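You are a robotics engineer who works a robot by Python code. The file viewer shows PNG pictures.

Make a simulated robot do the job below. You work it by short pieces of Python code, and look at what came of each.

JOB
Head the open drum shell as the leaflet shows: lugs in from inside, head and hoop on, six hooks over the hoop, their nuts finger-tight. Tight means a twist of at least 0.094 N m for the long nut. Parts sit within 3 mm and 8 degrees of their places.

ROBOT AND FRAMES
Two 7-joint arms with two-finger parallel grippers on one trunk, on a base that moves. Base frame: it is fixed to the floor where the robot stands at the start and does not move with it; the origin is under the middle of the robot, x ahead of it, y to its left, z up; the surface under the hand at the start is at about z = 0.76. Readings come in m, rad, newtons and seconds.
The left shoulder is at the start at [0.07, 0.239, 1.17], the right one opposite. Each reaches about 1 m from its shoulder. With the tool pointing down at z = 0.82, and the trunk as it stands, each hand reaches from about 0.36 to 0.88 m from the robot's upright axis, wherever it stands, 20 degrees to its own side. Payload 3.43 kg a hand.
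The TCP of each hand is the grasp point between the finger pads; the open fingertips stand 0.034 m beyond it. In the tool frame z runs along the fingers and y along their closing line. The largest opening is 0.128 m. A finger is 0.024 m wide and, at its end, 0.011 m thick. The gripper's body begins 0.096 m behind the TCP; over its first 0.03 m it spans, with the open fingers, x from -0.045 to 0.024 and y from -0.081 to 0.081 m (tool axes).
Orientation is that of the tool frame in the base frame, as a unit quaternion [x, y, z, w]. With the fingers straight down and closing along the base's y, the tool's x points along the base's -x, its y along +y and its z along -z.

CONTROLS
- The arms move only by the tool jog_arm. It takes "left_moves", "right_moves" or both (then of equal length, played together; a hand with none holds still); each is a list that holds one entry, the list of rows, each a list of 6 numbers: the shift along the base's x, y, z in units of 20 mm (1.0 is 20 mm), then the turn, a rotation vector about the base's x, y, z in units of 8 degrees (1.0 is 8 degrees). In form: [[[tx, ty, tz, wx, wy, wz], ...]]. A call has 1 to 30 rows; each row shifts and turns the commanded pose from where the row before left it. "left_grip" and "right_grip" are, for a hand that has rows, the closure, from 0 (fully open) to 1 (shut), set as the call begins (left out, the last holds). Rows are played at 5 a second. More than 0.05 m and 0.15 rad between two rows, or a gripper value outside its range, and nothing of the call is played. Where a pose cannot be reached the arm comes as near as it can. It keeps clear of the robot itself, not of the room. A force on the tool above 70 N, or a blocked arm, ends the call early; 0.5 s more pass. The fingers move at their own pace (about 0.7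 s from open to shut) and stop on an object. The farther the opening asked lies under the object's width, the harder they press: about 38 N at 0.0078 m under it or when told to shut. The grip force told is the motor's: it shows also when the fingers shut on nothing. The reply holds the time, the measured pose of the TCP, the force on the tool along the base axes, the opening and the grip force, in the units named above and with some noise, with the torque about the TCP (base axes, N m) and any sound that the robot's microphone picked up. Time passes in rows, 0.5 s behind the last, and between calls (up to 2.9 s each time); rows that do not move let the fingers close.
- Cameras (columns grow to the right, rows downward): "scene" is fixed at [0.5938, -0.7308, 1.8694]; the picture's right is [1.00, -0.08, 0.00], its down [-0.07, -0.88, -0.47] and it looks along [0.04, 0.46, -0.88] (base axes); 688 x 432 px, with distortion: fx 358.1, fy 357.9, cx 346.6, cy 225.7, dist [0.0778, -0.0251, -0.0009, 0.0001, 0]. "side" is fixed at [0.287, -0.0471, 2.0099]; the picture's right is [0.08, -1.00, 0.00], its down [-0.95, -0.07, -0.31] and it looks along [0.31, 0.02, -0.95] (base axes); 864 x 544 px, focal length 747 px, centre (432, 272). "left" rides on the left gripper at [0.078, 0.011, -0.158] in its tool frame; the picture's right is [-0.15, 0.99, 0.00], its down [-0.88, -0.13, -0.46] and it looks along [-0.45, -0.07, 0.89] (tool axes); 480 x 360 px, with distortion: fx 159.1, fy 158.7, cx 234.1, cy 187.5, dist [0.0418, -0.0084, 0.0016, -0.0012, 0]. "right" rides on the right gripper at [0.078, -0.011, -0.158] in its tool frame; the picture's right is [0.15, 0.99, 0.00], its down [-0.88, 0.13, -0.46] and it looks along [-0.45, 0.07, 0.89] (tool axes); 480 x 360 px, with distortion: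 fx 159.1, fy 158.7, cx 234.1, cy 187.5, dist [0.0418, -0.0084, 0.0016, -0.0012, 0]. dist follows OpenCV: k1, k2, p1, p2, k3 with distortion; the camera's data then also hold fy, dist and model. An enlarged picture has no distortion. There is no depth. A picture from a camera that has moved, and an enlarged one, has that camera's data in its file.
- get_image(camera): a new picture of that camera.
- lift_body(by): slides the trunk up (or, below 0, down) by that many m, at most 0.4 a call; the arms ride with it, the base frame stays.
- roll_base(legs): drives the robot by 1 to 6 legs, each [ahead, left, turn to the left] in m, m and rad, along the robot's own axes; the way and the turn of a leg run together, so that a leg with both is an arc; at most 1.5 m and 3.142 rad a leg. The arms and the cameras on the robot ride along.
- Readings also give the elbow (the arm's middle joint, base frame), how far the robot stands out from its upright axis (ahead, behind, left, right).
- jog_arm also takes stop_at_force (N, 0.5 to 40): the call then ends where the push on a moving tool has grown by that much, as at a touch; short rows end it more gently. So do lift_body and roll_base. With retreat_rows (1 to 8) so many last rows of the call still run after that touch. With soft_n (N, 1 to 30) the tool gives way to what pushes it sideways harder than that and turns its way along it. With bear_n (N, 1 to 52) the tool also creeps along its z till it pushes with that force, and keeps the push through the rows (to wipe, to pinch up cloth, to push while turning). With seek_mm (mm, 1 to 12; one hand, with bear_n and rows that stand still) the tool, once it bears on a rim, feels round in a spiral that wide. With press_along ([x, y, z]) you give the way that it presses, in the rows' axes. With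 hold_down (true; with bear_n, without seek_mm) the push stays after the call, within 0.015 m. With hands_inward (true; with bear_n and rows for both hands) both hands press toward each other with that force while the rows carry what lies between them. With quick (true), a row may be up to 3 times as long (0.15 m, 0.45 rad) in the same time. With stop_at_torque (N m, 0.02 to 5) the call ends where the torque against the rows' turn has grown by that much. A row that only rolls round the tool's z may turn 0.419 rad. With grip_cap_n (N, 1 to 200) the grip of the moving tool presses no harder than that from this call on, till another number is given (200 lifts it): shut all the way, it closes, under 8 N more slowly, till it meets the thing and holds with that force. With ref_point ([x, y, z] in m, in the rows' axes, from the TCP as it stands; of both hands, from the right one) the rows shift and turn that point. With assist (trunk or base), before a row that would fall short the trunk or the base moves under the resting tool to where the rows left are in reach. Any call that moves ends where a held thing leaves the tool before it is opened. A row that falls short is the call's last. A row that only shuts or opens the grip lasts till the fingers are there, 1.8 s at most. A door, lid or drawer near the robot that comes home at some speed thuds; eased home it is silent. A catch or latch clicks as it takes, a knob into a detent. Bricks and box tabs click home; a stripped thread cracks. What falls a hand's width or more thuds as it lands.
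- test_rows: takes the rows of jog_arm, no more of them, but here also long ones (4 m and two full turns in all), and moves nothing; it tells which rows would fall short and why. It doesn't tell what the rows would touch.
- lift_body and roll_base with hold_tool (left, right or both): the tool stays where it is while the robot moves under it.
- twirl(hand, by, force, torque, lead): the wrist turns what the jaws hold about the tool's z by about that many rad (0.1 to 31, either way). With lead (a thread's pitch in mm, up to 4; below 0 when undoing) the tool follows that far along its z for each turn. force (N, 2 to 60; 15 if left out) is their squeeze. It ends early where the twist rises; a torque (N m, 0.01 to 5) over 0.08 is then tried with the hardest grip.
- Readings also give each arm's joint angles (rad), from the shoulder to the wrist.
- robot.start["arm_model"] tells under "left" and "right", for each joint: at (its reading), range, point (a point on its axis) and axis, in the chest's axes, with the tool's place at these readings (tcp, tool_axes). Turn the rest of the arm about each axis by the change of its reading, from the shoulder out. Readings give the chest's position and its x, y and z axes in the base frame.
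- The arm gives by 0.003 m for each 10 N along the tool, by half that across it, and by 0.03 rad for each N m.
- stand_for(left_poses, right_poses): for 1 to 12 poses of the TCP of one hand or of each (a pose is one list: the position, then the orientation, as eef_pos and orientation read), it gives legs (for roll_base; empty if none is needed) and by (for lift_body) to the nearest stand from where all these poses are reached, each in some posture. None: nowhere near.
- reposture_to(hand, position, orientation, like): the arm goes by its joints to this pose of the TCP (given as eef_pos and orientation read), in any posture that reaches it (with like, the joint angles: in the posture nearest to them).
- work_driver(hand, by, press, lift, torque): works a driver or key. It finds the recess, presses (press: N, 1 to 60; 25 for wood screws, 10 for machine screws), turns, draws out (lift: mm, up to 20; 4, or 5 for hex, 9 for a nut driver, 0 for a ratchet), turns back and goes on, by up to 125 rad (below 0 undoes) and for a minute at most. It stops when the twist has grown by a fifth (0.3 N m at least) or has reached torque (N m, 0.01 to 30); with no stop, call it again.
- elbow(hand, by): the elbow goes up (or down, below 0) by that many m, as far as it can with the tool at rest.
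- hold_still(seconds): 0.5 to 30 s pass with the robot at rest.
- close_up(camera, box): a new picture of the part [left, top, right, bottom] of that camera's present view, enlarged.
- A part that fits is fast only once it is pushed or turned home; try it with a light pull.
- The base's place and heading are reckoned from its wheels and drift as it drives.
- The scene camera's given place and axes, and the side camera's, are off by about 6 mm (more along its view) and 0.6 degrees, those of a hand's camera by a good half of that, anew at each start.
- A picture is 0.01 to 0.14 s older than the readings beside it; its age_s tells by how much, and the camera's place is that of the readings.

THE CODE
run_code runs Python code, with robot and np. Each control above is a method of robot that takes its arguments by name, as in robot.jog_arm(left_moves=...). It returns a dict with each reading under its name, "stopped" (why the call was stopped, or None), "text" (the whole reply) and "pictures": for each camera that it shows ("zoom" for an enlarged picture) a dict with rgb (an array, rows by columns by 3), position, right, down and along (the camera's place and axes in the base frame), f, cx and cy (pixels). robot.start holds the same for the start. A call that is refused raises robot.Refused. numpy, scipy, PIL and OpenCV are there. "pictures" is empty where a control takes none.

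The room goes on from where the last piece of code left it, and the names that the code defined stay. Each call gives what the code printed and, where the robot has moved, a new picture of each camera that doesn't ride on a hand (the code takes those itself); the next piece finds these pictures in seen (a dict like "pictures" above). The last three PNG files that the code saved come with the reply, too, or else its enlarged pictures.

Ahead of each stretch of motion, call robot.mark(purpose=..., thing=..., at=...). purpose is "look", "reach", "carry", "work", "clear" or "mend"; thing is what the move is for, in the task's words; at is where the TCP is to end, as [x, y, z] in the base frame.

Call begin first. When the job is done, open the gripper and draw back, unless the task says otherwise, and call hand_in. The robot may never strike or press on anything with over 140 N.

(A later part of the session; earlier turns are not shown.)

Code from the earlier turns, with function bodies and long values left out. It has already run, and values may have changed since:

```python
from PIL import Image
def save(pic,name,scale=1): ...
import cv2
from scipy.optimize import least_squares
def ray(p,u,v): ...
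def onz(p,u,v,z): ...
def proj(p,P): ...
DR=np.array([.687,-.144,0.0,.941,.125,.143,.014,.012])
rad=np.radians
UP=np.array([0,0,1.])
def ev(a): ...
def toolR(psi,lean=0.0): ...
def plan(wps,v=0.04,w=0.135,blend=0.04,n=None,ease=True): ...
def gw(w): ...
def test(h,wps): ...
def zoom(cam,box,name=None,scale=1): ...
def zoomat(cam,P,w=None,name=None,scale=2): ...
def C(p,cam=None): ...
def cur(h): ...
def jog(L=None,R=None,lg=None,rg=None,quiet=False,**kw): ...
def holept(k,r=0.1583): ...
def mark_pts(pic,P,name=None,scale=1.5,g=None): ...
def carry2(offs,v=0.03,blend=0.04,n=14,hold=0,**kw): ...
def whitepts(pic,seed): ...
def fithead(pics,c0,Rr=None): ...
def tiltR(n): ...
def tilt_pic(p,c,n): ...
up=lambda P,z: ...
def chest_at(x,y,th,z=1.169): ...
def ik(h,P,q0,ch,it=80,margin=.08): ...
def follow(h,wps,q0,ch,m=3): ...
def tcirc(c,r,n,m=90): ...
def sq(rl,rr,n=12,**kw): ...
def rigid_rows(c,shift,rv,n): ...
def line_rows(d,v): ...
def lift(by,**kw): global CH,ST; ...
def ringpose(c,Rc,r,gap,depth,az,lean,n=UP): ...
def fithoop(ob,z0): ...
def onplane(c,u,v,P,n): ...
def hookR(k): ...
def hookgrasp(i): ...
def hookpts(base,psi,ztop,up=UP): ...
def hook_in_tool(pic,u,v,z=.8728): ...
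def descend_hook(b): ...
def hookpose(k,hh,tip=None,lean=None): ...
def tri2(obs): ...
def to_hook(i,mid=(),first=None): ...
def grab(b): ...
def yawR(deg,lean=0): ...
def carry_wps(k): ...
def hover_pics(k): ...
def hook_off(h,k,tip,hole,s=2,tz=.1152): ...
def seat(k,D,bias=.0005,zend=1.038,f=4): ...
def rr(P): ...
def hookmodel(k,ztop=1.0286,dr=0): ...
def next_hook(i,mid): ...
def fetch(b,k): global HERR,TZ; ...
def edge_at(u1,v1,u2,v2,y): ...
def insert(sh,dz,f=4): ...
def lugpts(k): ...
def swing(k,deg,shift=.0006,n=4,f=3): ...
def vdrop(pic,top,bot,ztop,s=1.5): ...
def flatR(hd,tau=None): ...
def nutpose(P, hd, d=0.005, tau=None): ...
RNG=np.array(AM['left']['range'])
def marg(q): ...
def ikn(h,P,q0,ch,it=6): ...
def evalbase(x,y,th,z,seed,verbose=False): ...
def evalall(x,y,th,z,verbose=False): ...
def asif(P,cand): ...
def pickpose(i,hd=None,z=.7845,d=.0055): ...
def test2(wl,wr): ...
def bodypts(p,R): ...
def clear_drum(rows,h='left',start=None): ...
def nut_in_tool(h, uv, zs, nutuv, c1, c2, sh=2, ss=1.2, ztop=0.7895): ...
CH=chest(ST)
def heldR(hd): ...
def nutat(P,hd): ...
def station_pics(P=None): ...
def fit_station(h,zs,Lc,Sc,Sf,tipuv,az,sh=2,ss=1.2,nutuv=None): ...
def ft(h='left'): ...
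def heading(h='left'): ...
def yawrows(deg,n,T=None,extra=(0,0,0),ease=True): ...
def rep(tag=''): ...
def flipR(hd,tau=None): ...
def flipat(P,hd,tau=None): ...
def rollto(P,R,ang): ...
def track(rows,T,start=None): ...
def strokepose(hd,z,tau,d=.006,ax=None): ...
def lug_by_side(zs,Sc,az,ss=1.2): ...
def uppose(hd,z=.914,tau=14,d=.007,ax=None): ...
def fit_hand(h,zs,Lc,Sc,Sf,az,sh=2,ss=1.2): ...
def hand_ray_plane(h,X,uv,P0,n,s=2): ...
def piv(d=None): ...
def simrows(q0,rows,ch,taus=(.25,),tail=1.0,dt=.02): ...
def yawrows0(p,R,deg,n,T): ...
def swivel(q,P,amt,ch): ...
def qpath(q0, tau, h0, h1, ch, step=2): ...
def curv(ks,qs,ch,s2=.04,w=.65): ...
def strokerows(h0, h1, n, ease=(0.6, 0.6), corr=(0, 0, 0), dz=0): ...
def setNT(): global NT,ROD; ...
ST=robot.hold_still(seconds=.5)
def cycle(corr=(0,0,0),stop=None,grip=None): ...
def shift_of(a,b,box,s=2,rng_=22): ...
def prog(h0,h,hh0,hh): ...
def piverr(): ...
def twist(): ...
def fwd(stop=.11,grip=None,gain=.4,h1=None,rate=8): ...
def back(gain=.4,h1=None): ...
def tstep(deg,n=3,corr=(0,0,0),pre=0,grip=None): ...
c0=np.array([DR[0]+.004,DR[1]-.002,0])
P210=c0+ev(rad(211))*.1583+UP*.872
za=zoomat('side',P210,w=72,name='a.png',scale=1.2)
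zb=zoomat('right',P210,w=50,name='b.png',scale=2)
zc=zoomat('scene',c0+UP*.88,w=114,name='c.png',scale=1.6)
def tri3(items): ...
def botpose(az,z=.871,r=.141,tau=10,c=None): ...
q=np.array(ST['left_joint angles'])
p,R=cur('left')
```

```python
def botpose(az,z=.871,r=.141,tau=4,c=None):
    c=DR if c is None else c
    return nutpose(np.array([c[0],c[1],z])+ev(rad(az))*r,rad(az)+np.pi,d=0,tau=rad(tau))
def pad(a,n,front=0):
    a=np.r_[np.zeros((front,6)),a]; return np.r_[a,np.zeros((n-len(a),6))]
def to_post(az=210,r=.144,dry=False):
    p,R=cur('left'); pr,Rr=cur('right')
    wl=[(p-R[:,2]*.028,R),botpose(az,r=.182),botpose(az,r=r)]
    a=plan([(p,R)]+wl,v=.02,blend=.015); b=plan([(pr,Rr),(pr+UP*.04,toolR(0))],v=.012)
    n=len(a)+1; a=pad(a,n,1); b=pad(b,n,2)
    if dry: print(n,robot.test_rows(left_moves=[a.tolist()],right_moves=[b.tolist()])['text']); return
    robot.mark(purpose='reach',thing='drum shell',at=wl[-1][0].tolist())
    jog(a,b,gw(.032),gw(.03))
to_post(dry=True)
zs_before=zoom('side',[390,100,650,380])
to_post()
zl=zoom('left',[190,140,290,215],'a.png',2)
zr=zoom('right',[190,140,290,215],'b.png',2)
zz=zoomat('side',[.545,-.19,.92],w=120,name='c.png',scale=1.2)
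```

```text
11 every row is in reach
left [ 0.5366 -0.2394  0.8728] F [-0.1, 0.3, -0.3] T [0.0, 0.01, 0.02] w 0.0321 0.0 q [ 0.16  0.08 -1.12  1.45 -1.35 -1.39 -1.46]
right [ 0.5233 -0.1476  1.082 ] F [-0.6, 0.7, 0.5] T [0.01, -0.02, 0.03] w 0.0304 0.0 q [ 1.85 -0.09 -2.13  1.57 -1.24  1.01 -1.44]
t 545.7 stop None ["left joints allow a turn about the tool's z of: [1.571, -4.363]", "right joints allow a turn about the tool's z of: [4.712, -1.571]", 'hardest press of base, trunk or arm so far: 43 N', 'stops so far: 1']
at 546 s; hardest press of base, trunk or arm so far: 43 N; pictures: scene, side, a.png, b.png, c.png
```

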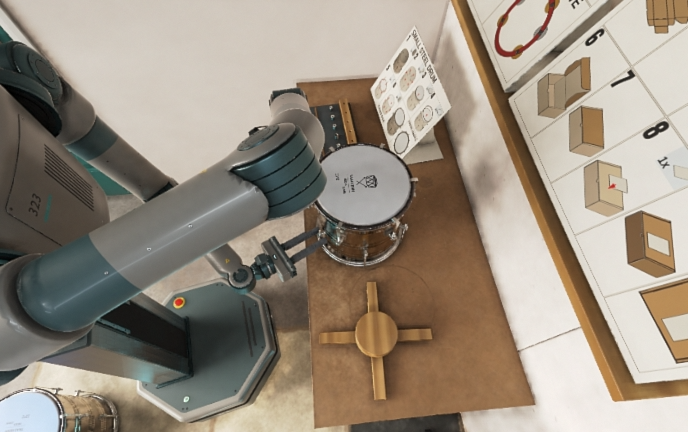

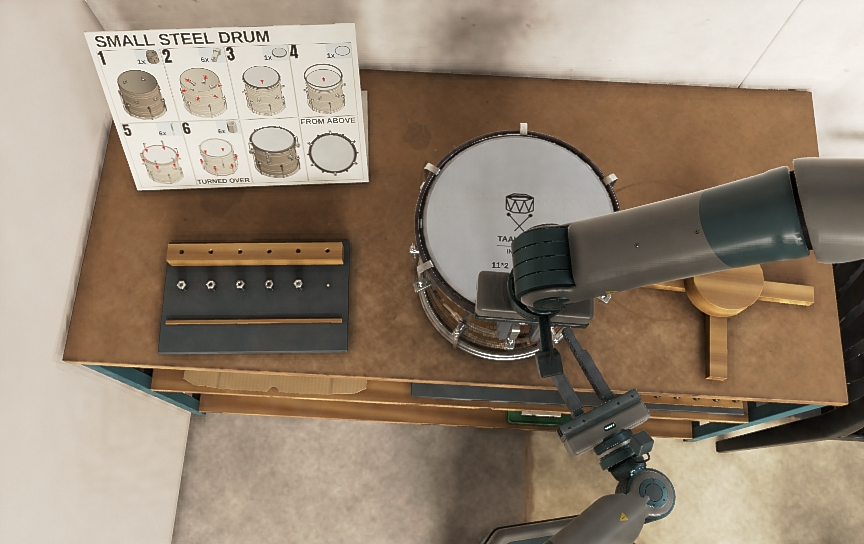

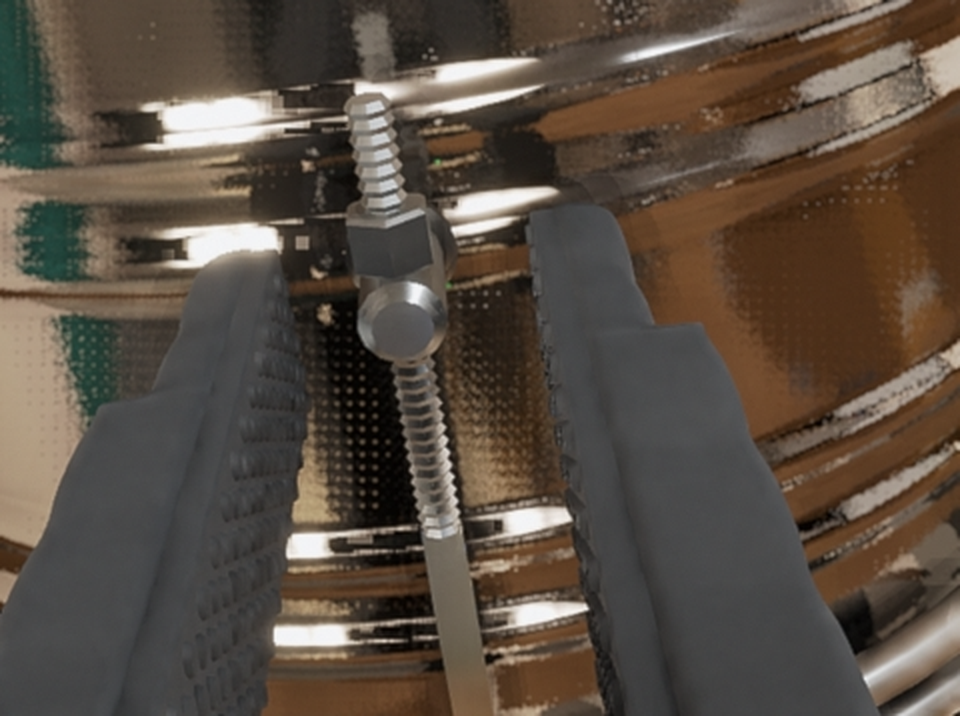

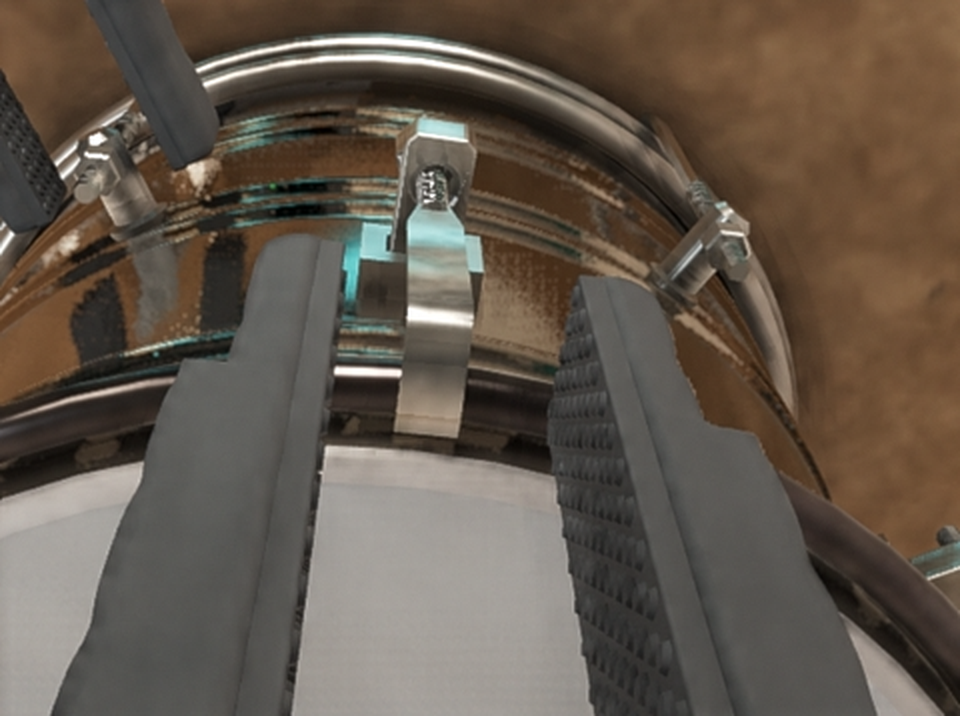

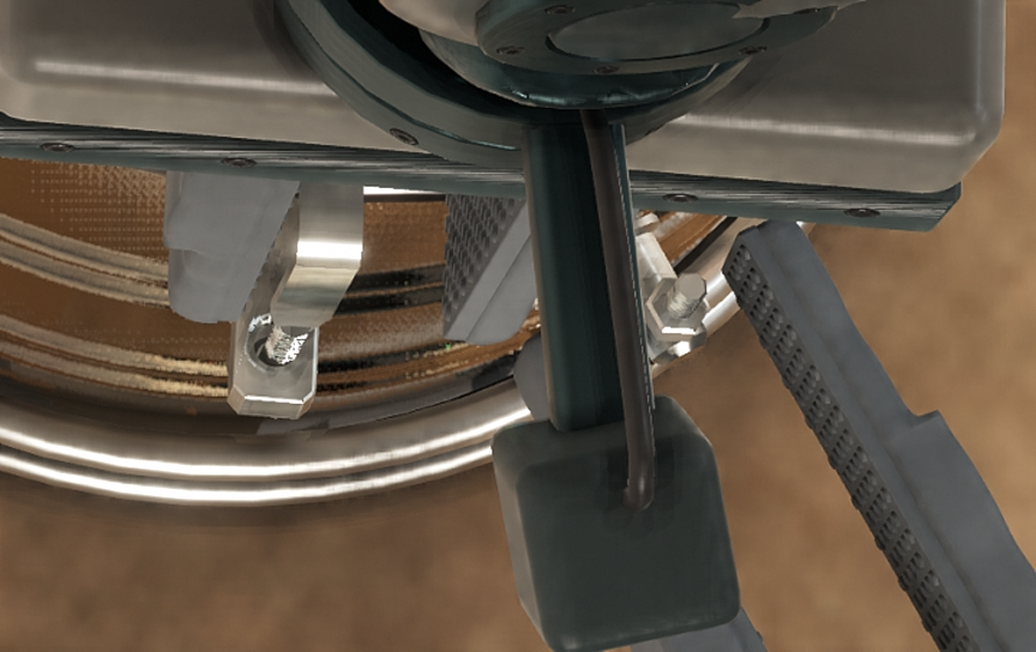

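```python
p,R=cur('left')
robot.mark(purpose='reach',thing='drum shell',at=(p+R[:,2]*.004).tolist())
jog(L=np.r_[[np.r_[R[:,2]*.004/.02,0,0,0]],np.zeros((2,6))],lg=1.0)
def arcrows(deg,n,c=None,extra=(0,0,0)):
    c=DR if c is None else c
    p,R=cur('left'); T=R.T@(np.array([c[0],c[1],p[2]])-p); return yawrows(deg,n,T=T,extra=extra)
if ST['left_gripper_width']>.006:
    rows=arcrows(-20,6)
    robot.mark(purpose='work',thing='drum shell',at=(cur('left')[0]+rows[:,:3].sum(0)*.02).tolist())
    jog(L=rows)
    print(heading())
zl=zoom('left',[190,140,290,215],'a.png',2)
zs_mid=zoom('side',[390,100,650,380],'b.png',1.5)
save(zs_before,'c.png',1.5)
```

```text
left [ 0.536  -0.2385  0.8734] F [-5.6, -3.5, 0.4] T [0.01, -0.02, 0.12] w 0.0107 38.7 q [ 0.16  0.08 -1.12  1.45 -1.35 -1.39 -1.46]
t 546.4 stop None ["left joints allow a turn about the tool's z of: [1.571, -4.363]", 'hardest press of base, trunk or arm so far: 43 N', 'stops so far: 1']
left [ 0.5179 -0.1781  0.8738] F [0.4, -2.4, 1.6] T [-0.04, 0.16, 0.51] w 0.0119 38.2 q [ 0.17  0.41 -1.2   1.68 -1.28 -1.12 -1.37]
t 548.0 stop None ["left joints allow a turn about the tool's z of: [1.745, -4.363]", 'hardest press of base, trunk or arm so far: 43 N', 'stops so far: 1']
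11.295176222655739
at 548 s; hardest press of base, trunk or arm so far: 43 N; pictures: scene, side, a.png, b.png, c.png
```

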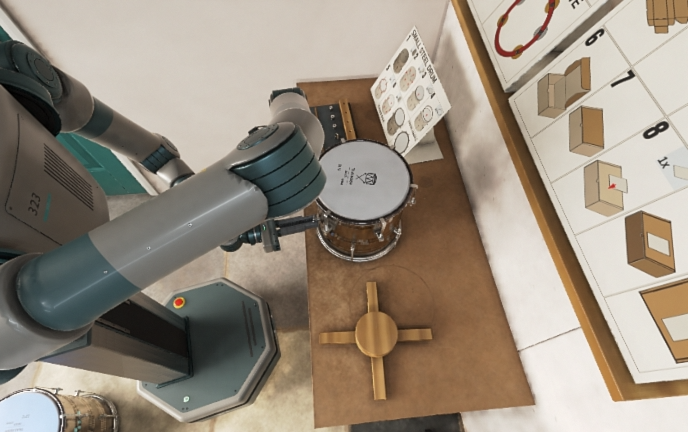

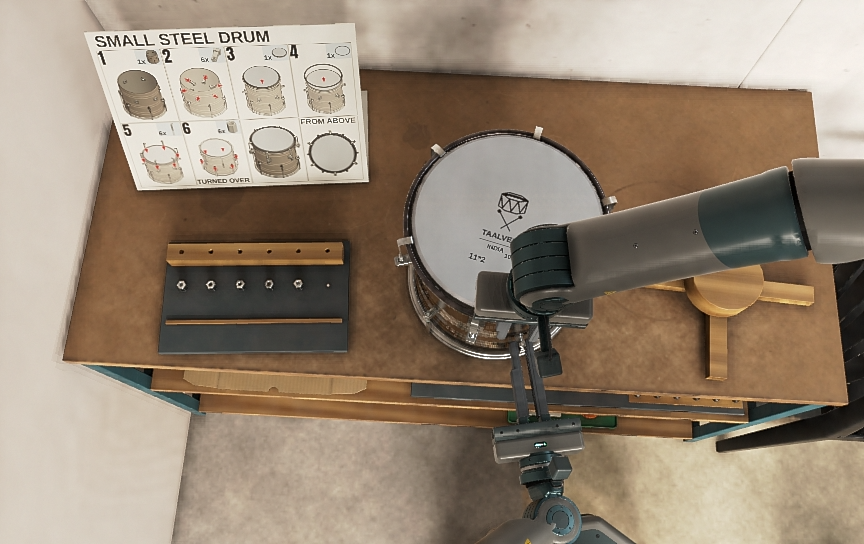

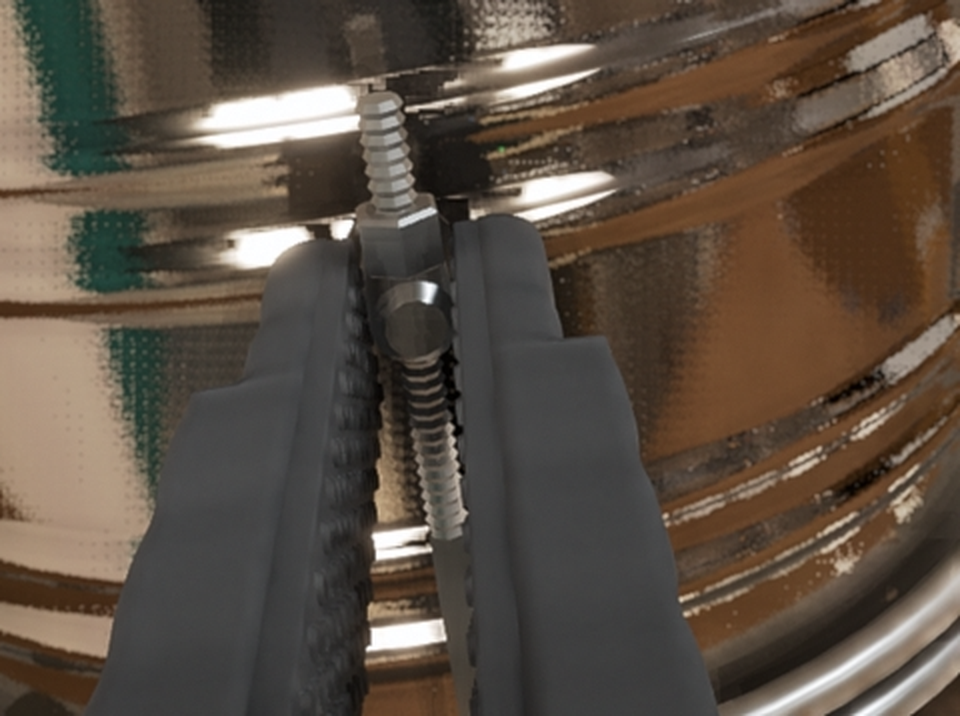

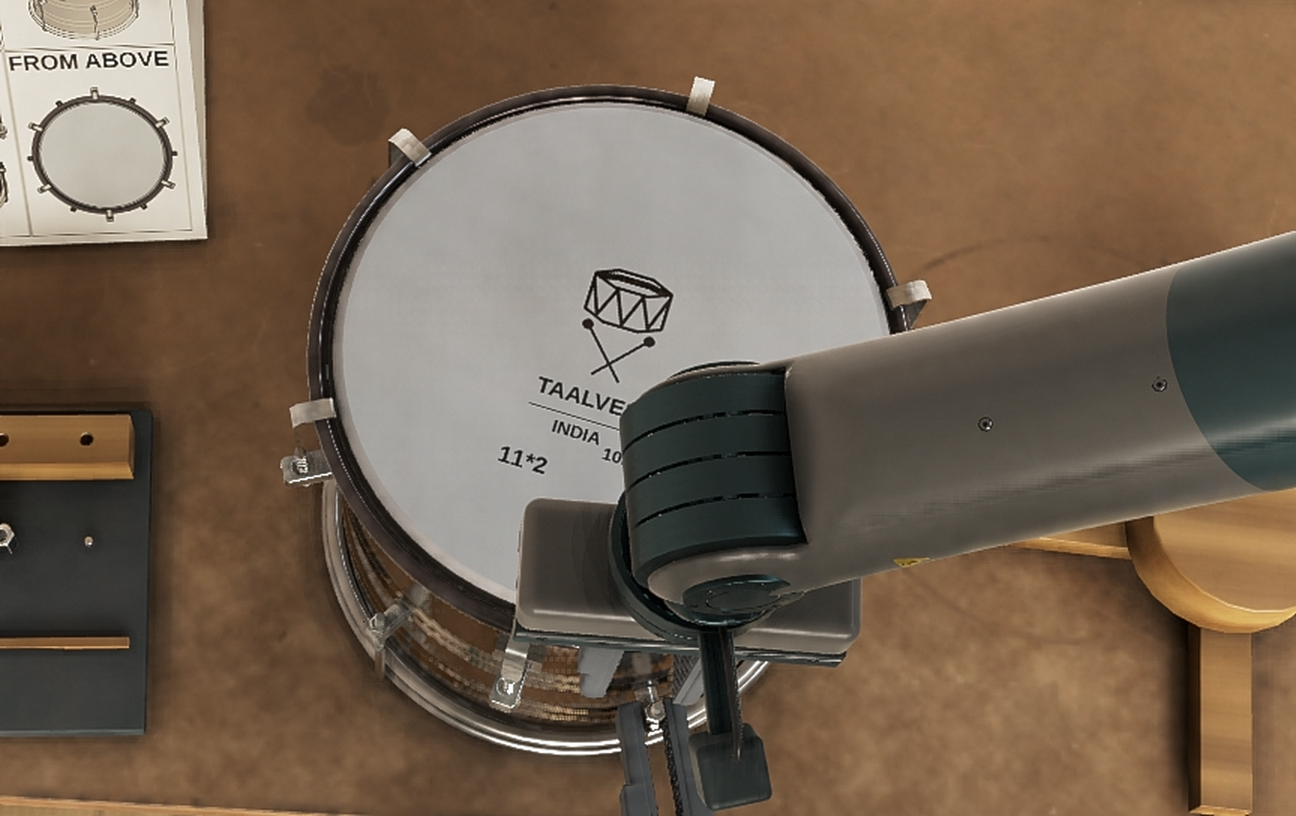

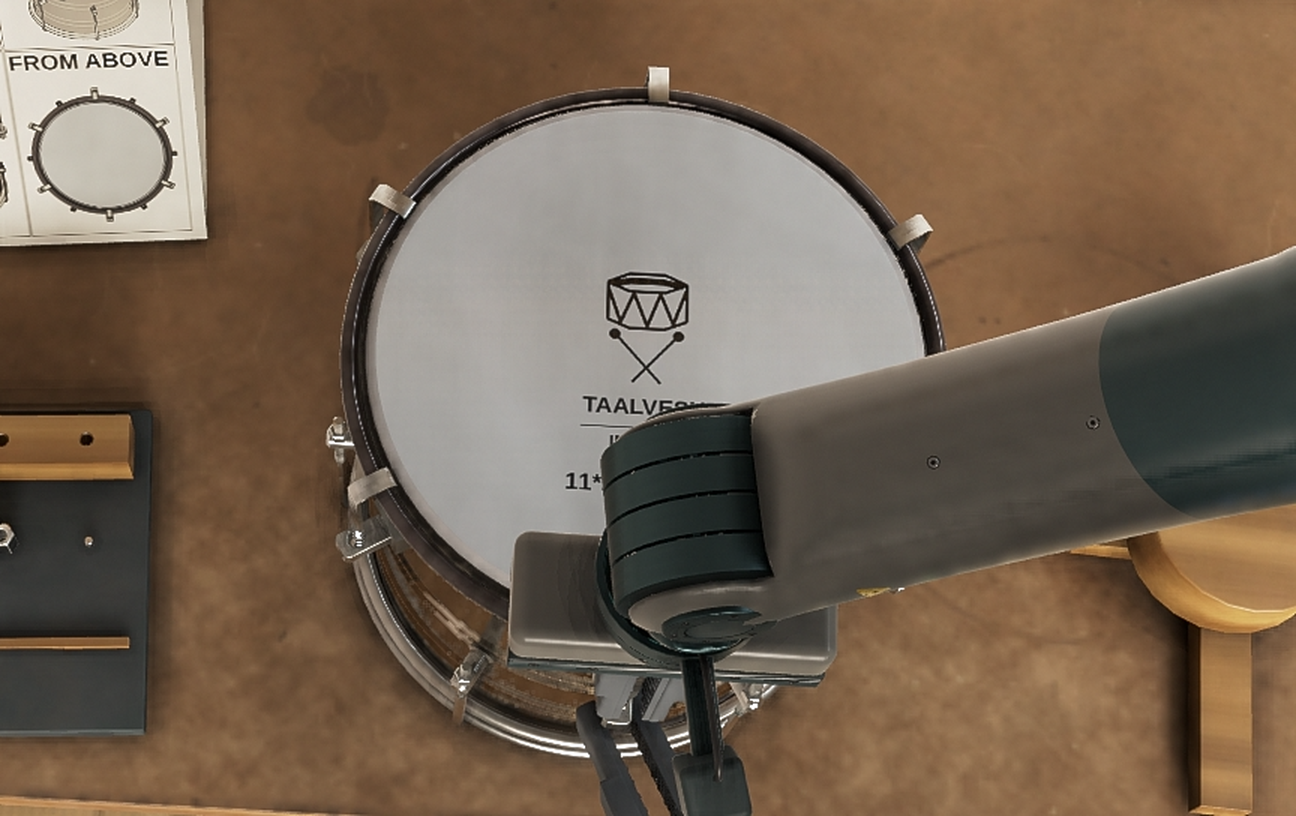

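```python
from scipy.optimize import minimize
ZH=1.0145
gx=np.arange(-.11,.11,.0004); GX,GY=np.meshgrid(gx,gx)
def prep(pic):
    g=cv2.cvtColor(np.asarray(pic['rgb']).astype(np.uint8),cv2.COLOR_RGB2GRAY).astype(np.float32)
    bg=cv2.morphologyEx(g,cv2.MORPH_CLOSE,cv2.getStructuringElement(cv2.MORPH_ELLIPSE,(17,17)))
    rgb=cv2.blur(np.asarray(pic['rgb']).astype(np.float32),(5,5)); 
    m=(bg>np.percentile(bg,90)*.85).astype(np.uint8); m=cv2.erode(m,np.ones((9,9),np.uint8))
    return np.clip(1-g/np.maximum(bg,1),0,1),m.astype(np.float32)
def rect(pic,pre,x,z=None,st=1):
    z=ZH if z is None else z
    c,s=np.cos(x[2]),np.sin(x[2]); X,Y=GX[::st,::st],GY[::st,::st]
    P=np.c_[(x[0]+c*X-s*Y).ravel(),(x[1]+s*X+c*Y).ravel(),np.full(X.size,z)]
    uv=(proj(C(pic),P)-.5).astype(np.float32); U=uv[:,0].reshape(X.shape);V=uv[:,1].reshape(X.shape)
    return cv2.remap(pre[0],U,V,cv2.INTER_LINEAR),(cv2.remap(pre[1],U,V,cv2.INTER_LINEAR)>.99)&(np.hypot(X,Y)<.11)
def drumpose(pic,x0,tpl=None,z=None,search=True):
    T,TM=tpl or TPL; pre=prep(pic); x=np.array(x0[:3],float)
    if search:
        best=(-1,)
        for dth in np.arange(-10,10.1,1.5):
            xx=x+[0,0,rad(dth)]; I,M=rect(pic,pre,xx,z)
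            A=cv2.GaussianBlur(I*M,(0,0),2); B=cv2.GaussianBlur(T*TM,(0,0),2)[90:-90,90:-90]
            m=cv2.matchTemplate(A,B,cv2.TM_CCORR); _,cc,_,l=cv2.minMaxLoc(m)
            if cc>best[0]:
                d=(np.array(l)-90)*.0004; c,s=np.cos(xx[2]),np.sin(xx[2]); best=(cc,xx+[c*d[0]-s*d[1],s*d[0]+c*d[1],0])
        x=best[1]
    for sg in(3,1.2):
        pb=(cv2.GaussianBlur(pre[0],(0,0),sg),pre[1]); Tb=cv2.GaussianBlur(T,(0,0),sg)
        M0=rect(pic,pb,x,z)[1]&TM; M0=cv2.erode(M0.astype(np.uint8),np.ones((7,7),np.uint8))>0
        f=lambda d:(rect(pic,pb,x+d*[1e-3,1e-3,1e-2],z)[0]-Tb)[M0].astype(float)
        d=np.zeros(3)
        for _ in range(6):
            r=f(d); J=np.c_[[(f(d+e*.3)-f(d-e*.3))/.6 for e in np.eye(3)]].T; d=d-np.linalg.lstsq(J,r,rcond=None)[0]
        x=x+d*[1e-3,1e-3,1e-2]
    I=rect(pic,pb,x,z)[0]; q=np.corrcoef(I[M0],Tb[M0])[0,1]
    print('drum',x[:2].round(4),'deg %.2f'%np.degrees(x[2]),'corr %.2f'%q); return x
X0=np.array([c0[0],c0[1],rad(.4)])
TPL=rect(zs_before,prep(zs_before),X0)
x1=drumpose(zs_mid,X0+[0,.014,rad(-14)])
I,M=rect(zs_mid,prep(zs_mid),x1)
Image.fromarray((np.dstack([TPL[0]*TPL[1],I*M,.3*TPL[1]+.3*M])*255).astype(np.uint8)).save('a.png')
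ring=lambda x,r,z,n=72:np.array([[x[0]+r*np.cos(a),x[1]+r*np.sin(a),z] for a in np.arange(n)*2*np.pi/n+x[2]])
mark_pts(zs_mid,np.r_[ring(x1,.1445,1.024),ring(x1,.1583,.9457,6),ring(x1,.15,1.029,6)],'b.png')
mark_pts(zs_before,np.r_[ring(X0,.1445,1.024),ring(X0,.1583,.9457,6),ring(X0,.15,1.029,6)],'c.png');
```

```text
drum [ 0.6904 -0.1283] deg -14.26 corr 0.98
at 548 s; hardest press of base, trunk or arm so far: 43 N; pictures: a.png, b.png, c.png
```

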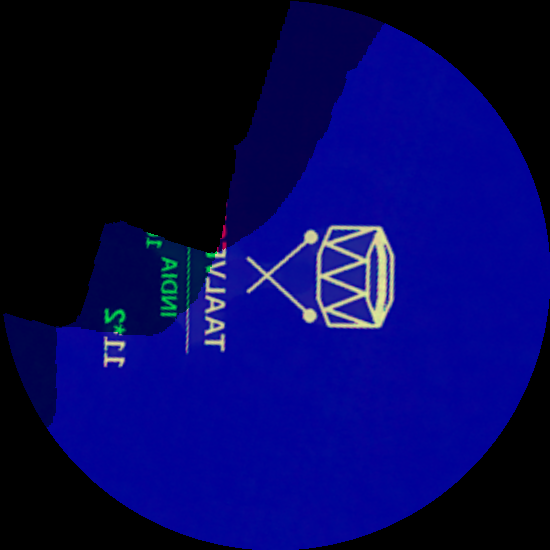

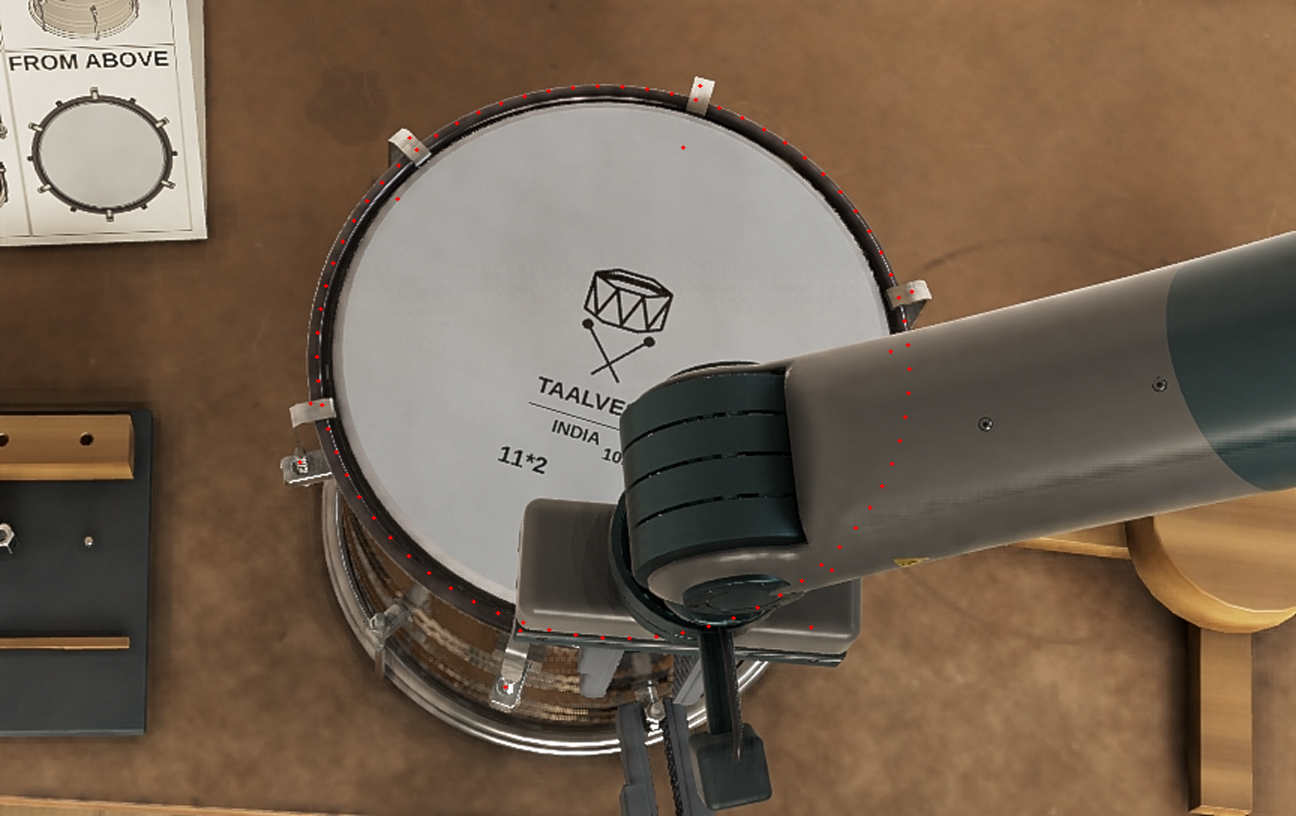

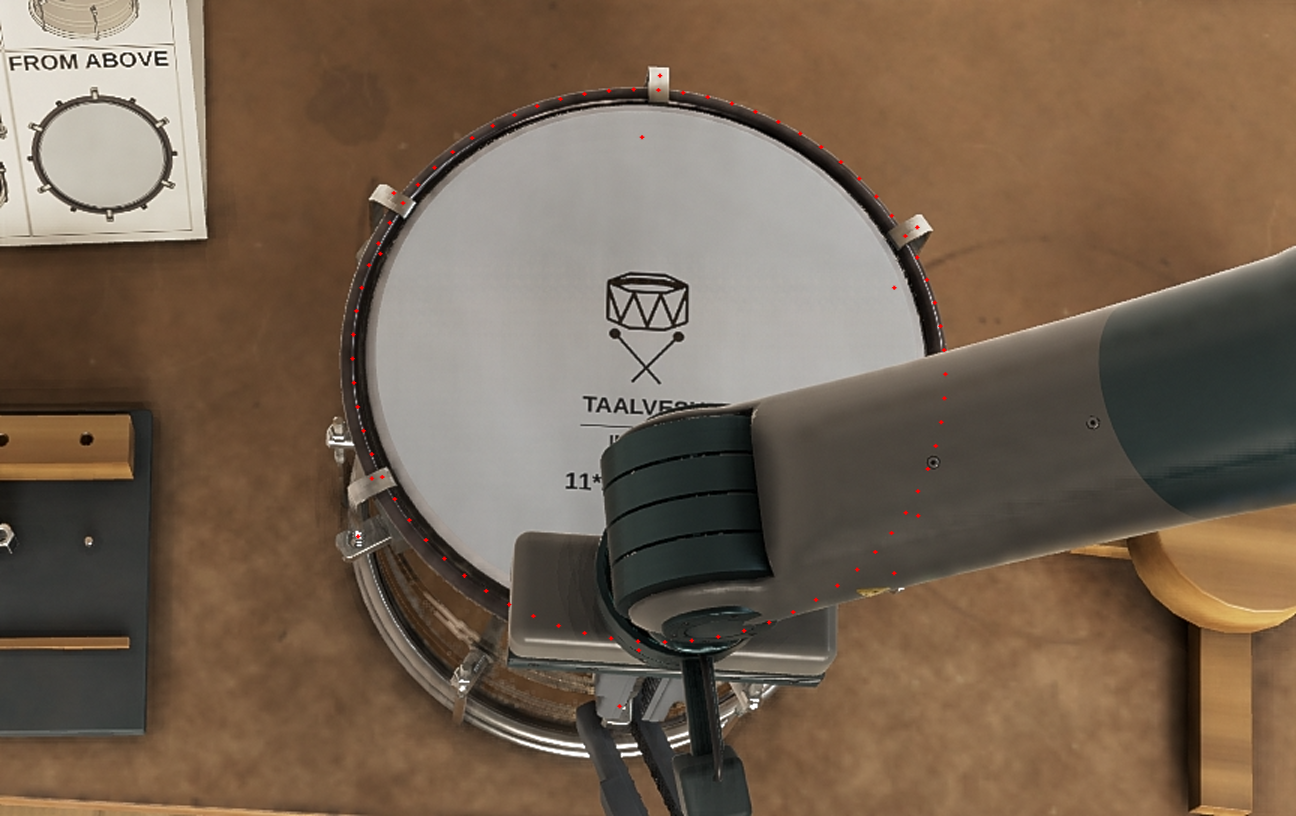

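```python
rows=arcrows(-46.5,12,c=x1,extra=(.003,-.012,0))
print(robot.test_rows(left_moves=[rows.tolist()])['text'])
robot.mark(purpose='work',thing='drum shell',at=(cur('left')[0]+rows[:,:3].sum(0)*.02).tolist())
jog(L=rows); print(heading())
zl=zoom('left',[190,140,290,215],'a.png',2)
zs2=zoom('side',[390,100,650,380])
x2=drumpose(zs2,[.692,-.13,rad(-56)])
mark_pts(zs2,np.r_[ring(x2,.1445,1.024),ring(x2,.1583,.9457,6),ring(x2,.15,1.029,6)],'b.png');
```

```text
every row is in reach
left [ 0.539  -0.048   0.8738] F [-5.5, -1.5, 2.6] T [-0.18, 0.0, 0.55] w 0.0163 37.9 q [ 0.65  0.85 -1.63  1.43 -2.17 -0.71 -0.03]
t 551.0 stop None ["left joints allow a turn about the tool's z of: [3.316, -3.142]", 'hardest press of base, trunk or arm so far: 43 N', 'stops so far: 1']
-35.325106343093154
drum [ 0.7118 -0.0907] deg -42.08 corr 0.97
at 551 s; hardest press of base, trunk or arm so far: 43 N; pictures: scene, side, a.png, b.png
```

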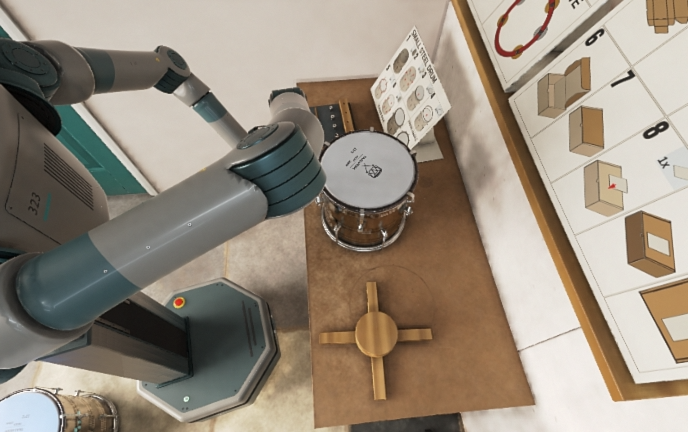

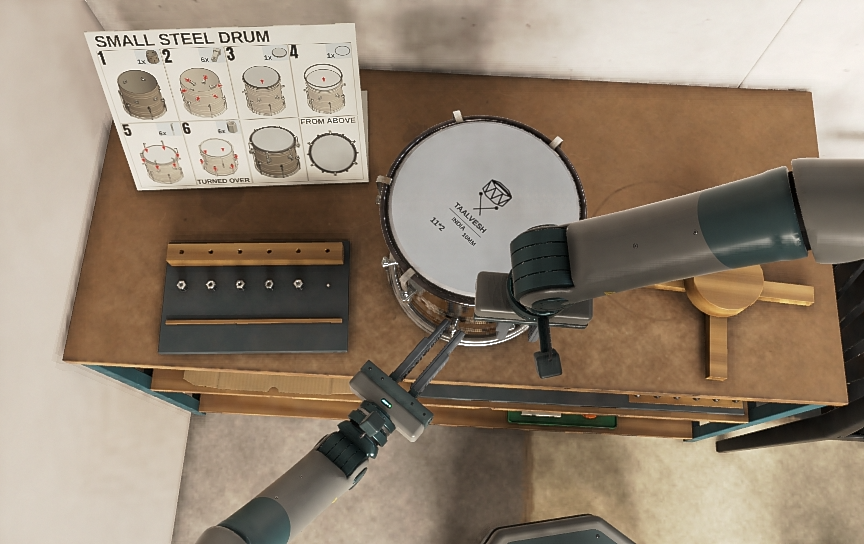

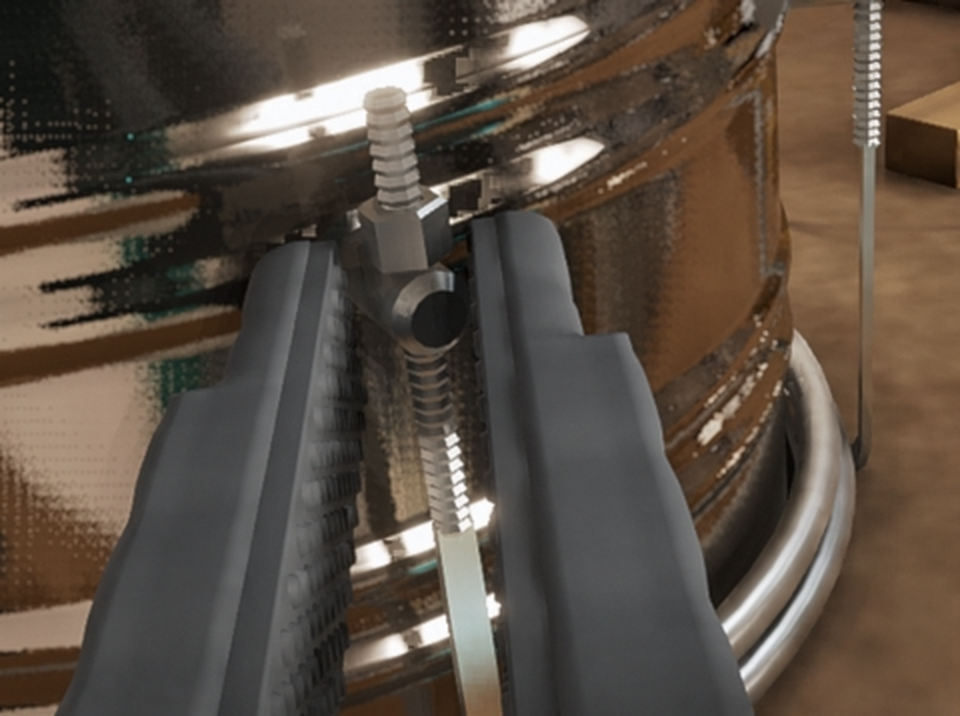

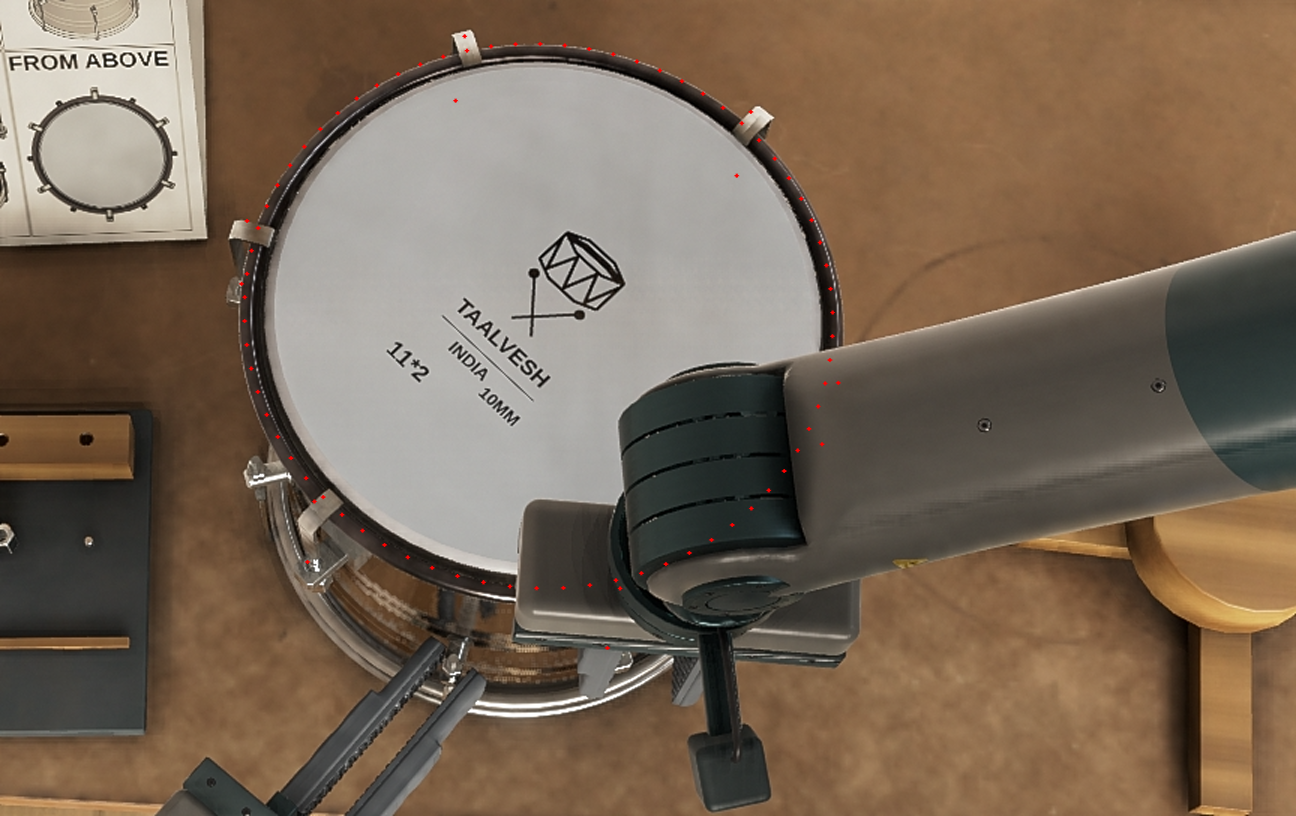

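```python
TPL=rect(zs2,prep(zs2),x2)
DR[:3]=x2
H4=holept(4); print(H4,np.degrees(DR[2])+240)
zr=zoomat('right',H4+UP*.05,w=90); mark_pts(zr,np.r_[lugpts(4),ring(x2,.15,1.029,6),ring(x2,.1445,1.024)],'a.png',2)
zz=zoomat('side',H4,w=100); mark_pts(zz,lugpts(4),'b.png',1.2)
zc=zoomat('scene',np.array([x2[0],x2[1],.95]),w=120); mark_pts(zc,np.r_[ring(x2,.1445,1.024),ring(x2,.1583,.9457,6),ring(x2,.15,1.029,6)],'c.png',1.8);
```

```text
[ 0.5612 -0.1394  0.9459] 197.91577446991437
at 551 s; hardest press of base, trunk or arm so far: 43 N; pictures: a.png, b.png, c.png
```

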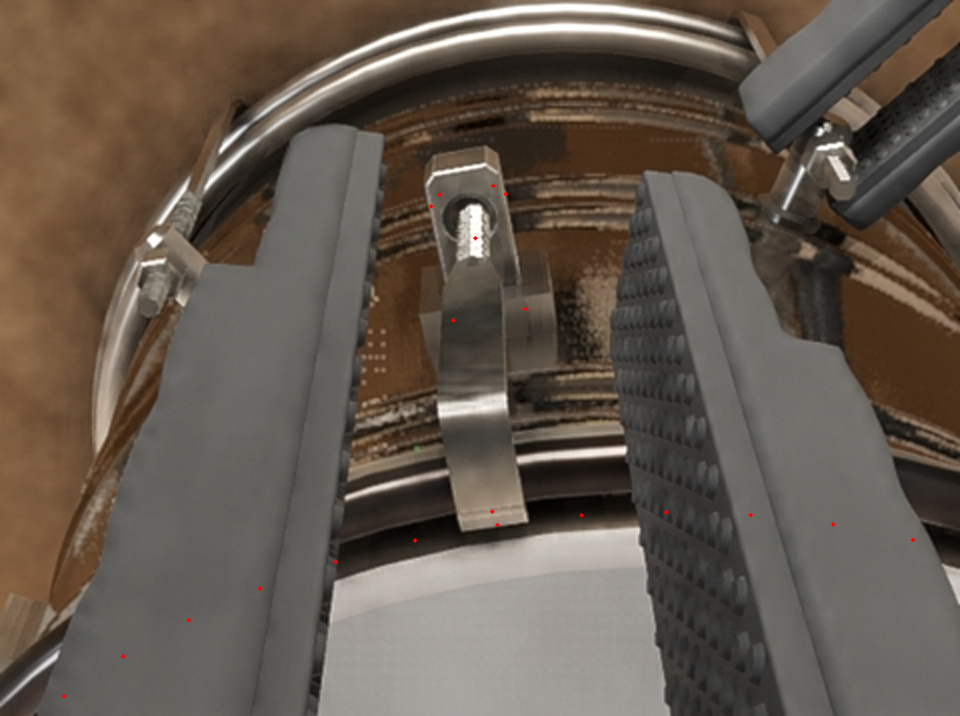

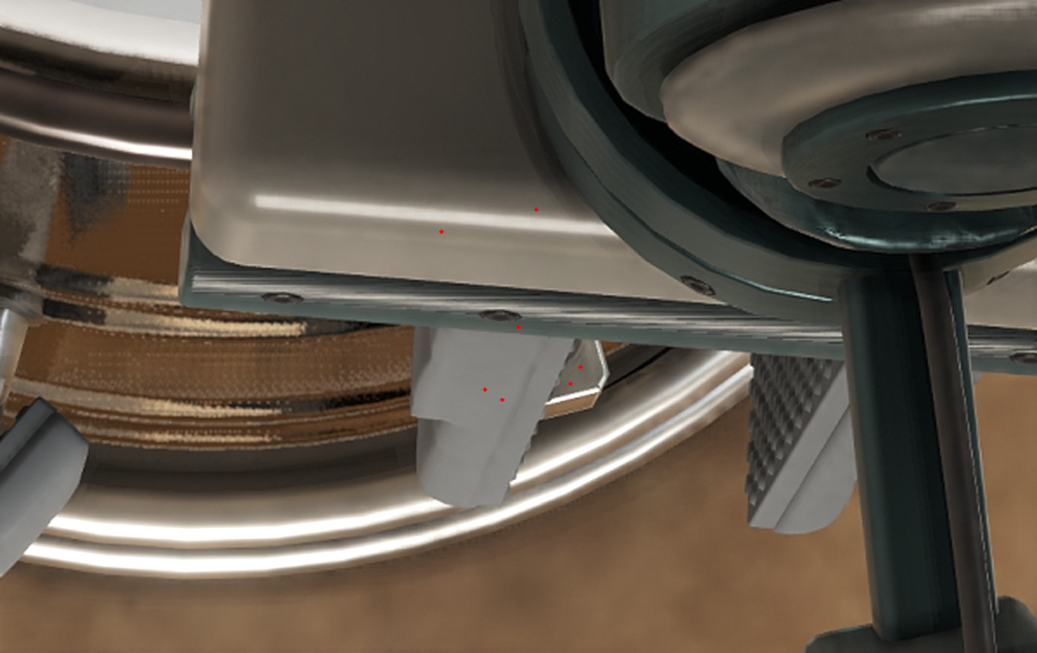

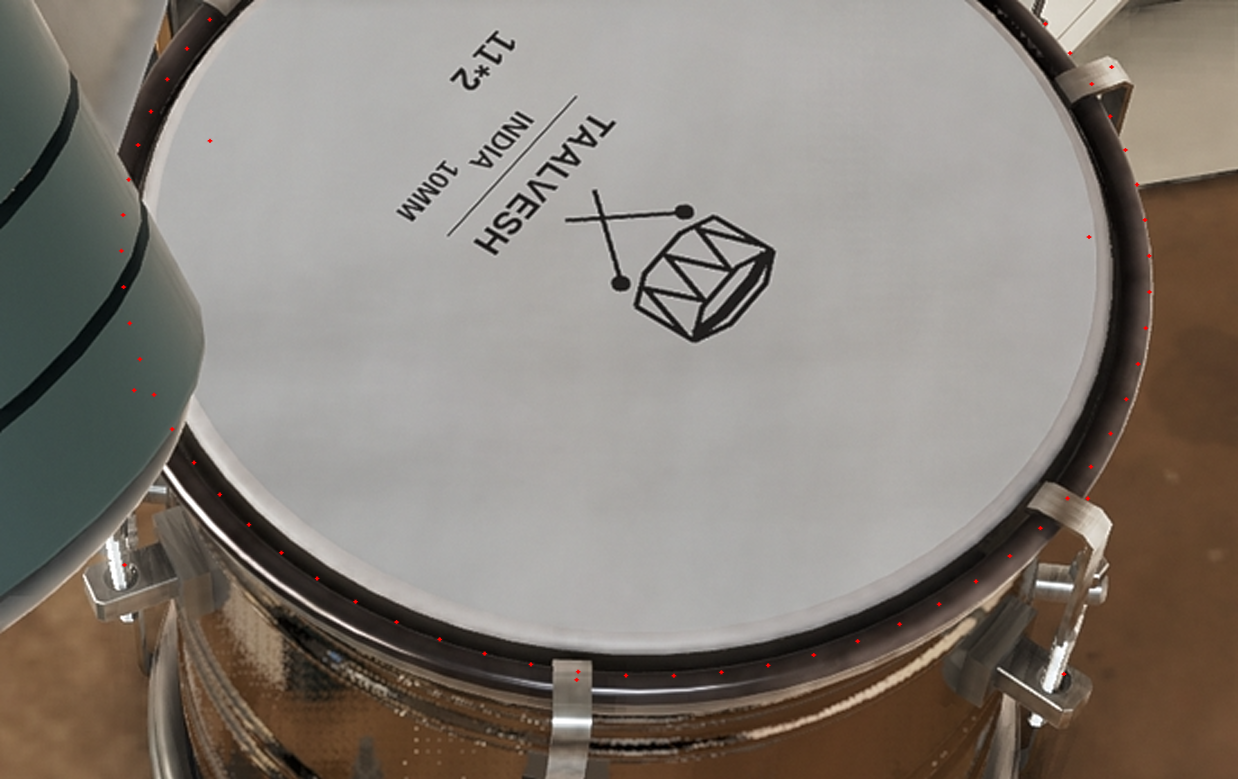

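```python
z3=zoomat('side',holept(3),w=72); mark_pts(z3,lugpts(3),'a.png',1.2)
for nm,pic,u,v,s in(('scene4',zc,118,578,1.8),('scene0',zc,1053,683,1.8),('side3',zs2,313,567,1.5)):
    P=onz(C(pic),u/s,v/s,.9457); print(nm,P.round(4),np.round(rr(P),4))
cs=[onz(C(zz),u/1.2,v/1.2,.9457) for u,v in((600,390),(607,372))]; print(cs,[np.round(rr(c),4) for c in cs])
# hoop outline, far side, in side picture
def outline(pic,x,azs,r0=.138,r1=.156,z=1.024):
    g=np.asarray(pic['rgb']).astype(np.float32); g=g[...,0]-g[...,2]*.3; out=[]
    rs=np.arange(r0,r1,.0001)
    for a in azs:
        P=np.array([x[0],x[1],z])+np.outer(rs,ev(rad(a))); uv=(proj(C(pic),P)-.5).astype(np.float32)
        pr=cv2.remap(g,uv[None,:,0],uv[None,:,1],cv2.INTER_LINEAR)[0]; d=np.gradient(cv2.GaussianBlur(pr[None],(0,0),4)[0])
        out.append(P[np.argmax(d)])
    return np.array(out)
O=outline(zs2,x2,[a for a in range(-85,100,5) if abs((a-np.degrees(x2[2])+30)%60-30)>8])
s=least_squares(lambda c:np.hypot(O[:,0]-c[0],O[:,1]-c[1])-c[2],[x2[0],x2[1],.145],loss='soft_l1',f_scale=.0003); print(s.x.round(4),(s.fun*1000).round(1))
mark_pts(zs2,O,'b.png');
```

```text
scene4 [ 0.5591 -0.1438  0.9457] [  0.1617 241.2478]
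scene0 [ 0.8257 -0.1995  0.9457] [  0.1575 358.3751]
side3 [0.5919 0.0124 0.9457] [  0.1581 181.4052]
[array([ 0.5529, -0.1513,  0.9457]), array([ 0.5556, -0.1522,  0.9457])] [array([  0.1701, 242.9697]), array([  0.1679, 243.5754])]
[ 0.7106 -0.0944  0.1443] [ 1.1 -1.8  0.7 -1.9  0.3  0.2 -0.1 -0.4 -0.4 -0.4  0.   0.1 -0.2  0.2  0.2  1.6  1.8  2.   2.3 -2.3 -2.2 -1.9 -1.8  5.7 -0.1]
at 551 s; hardest press of base, trunk or arm so far: 43 N; pictures: a.png, b.png
```

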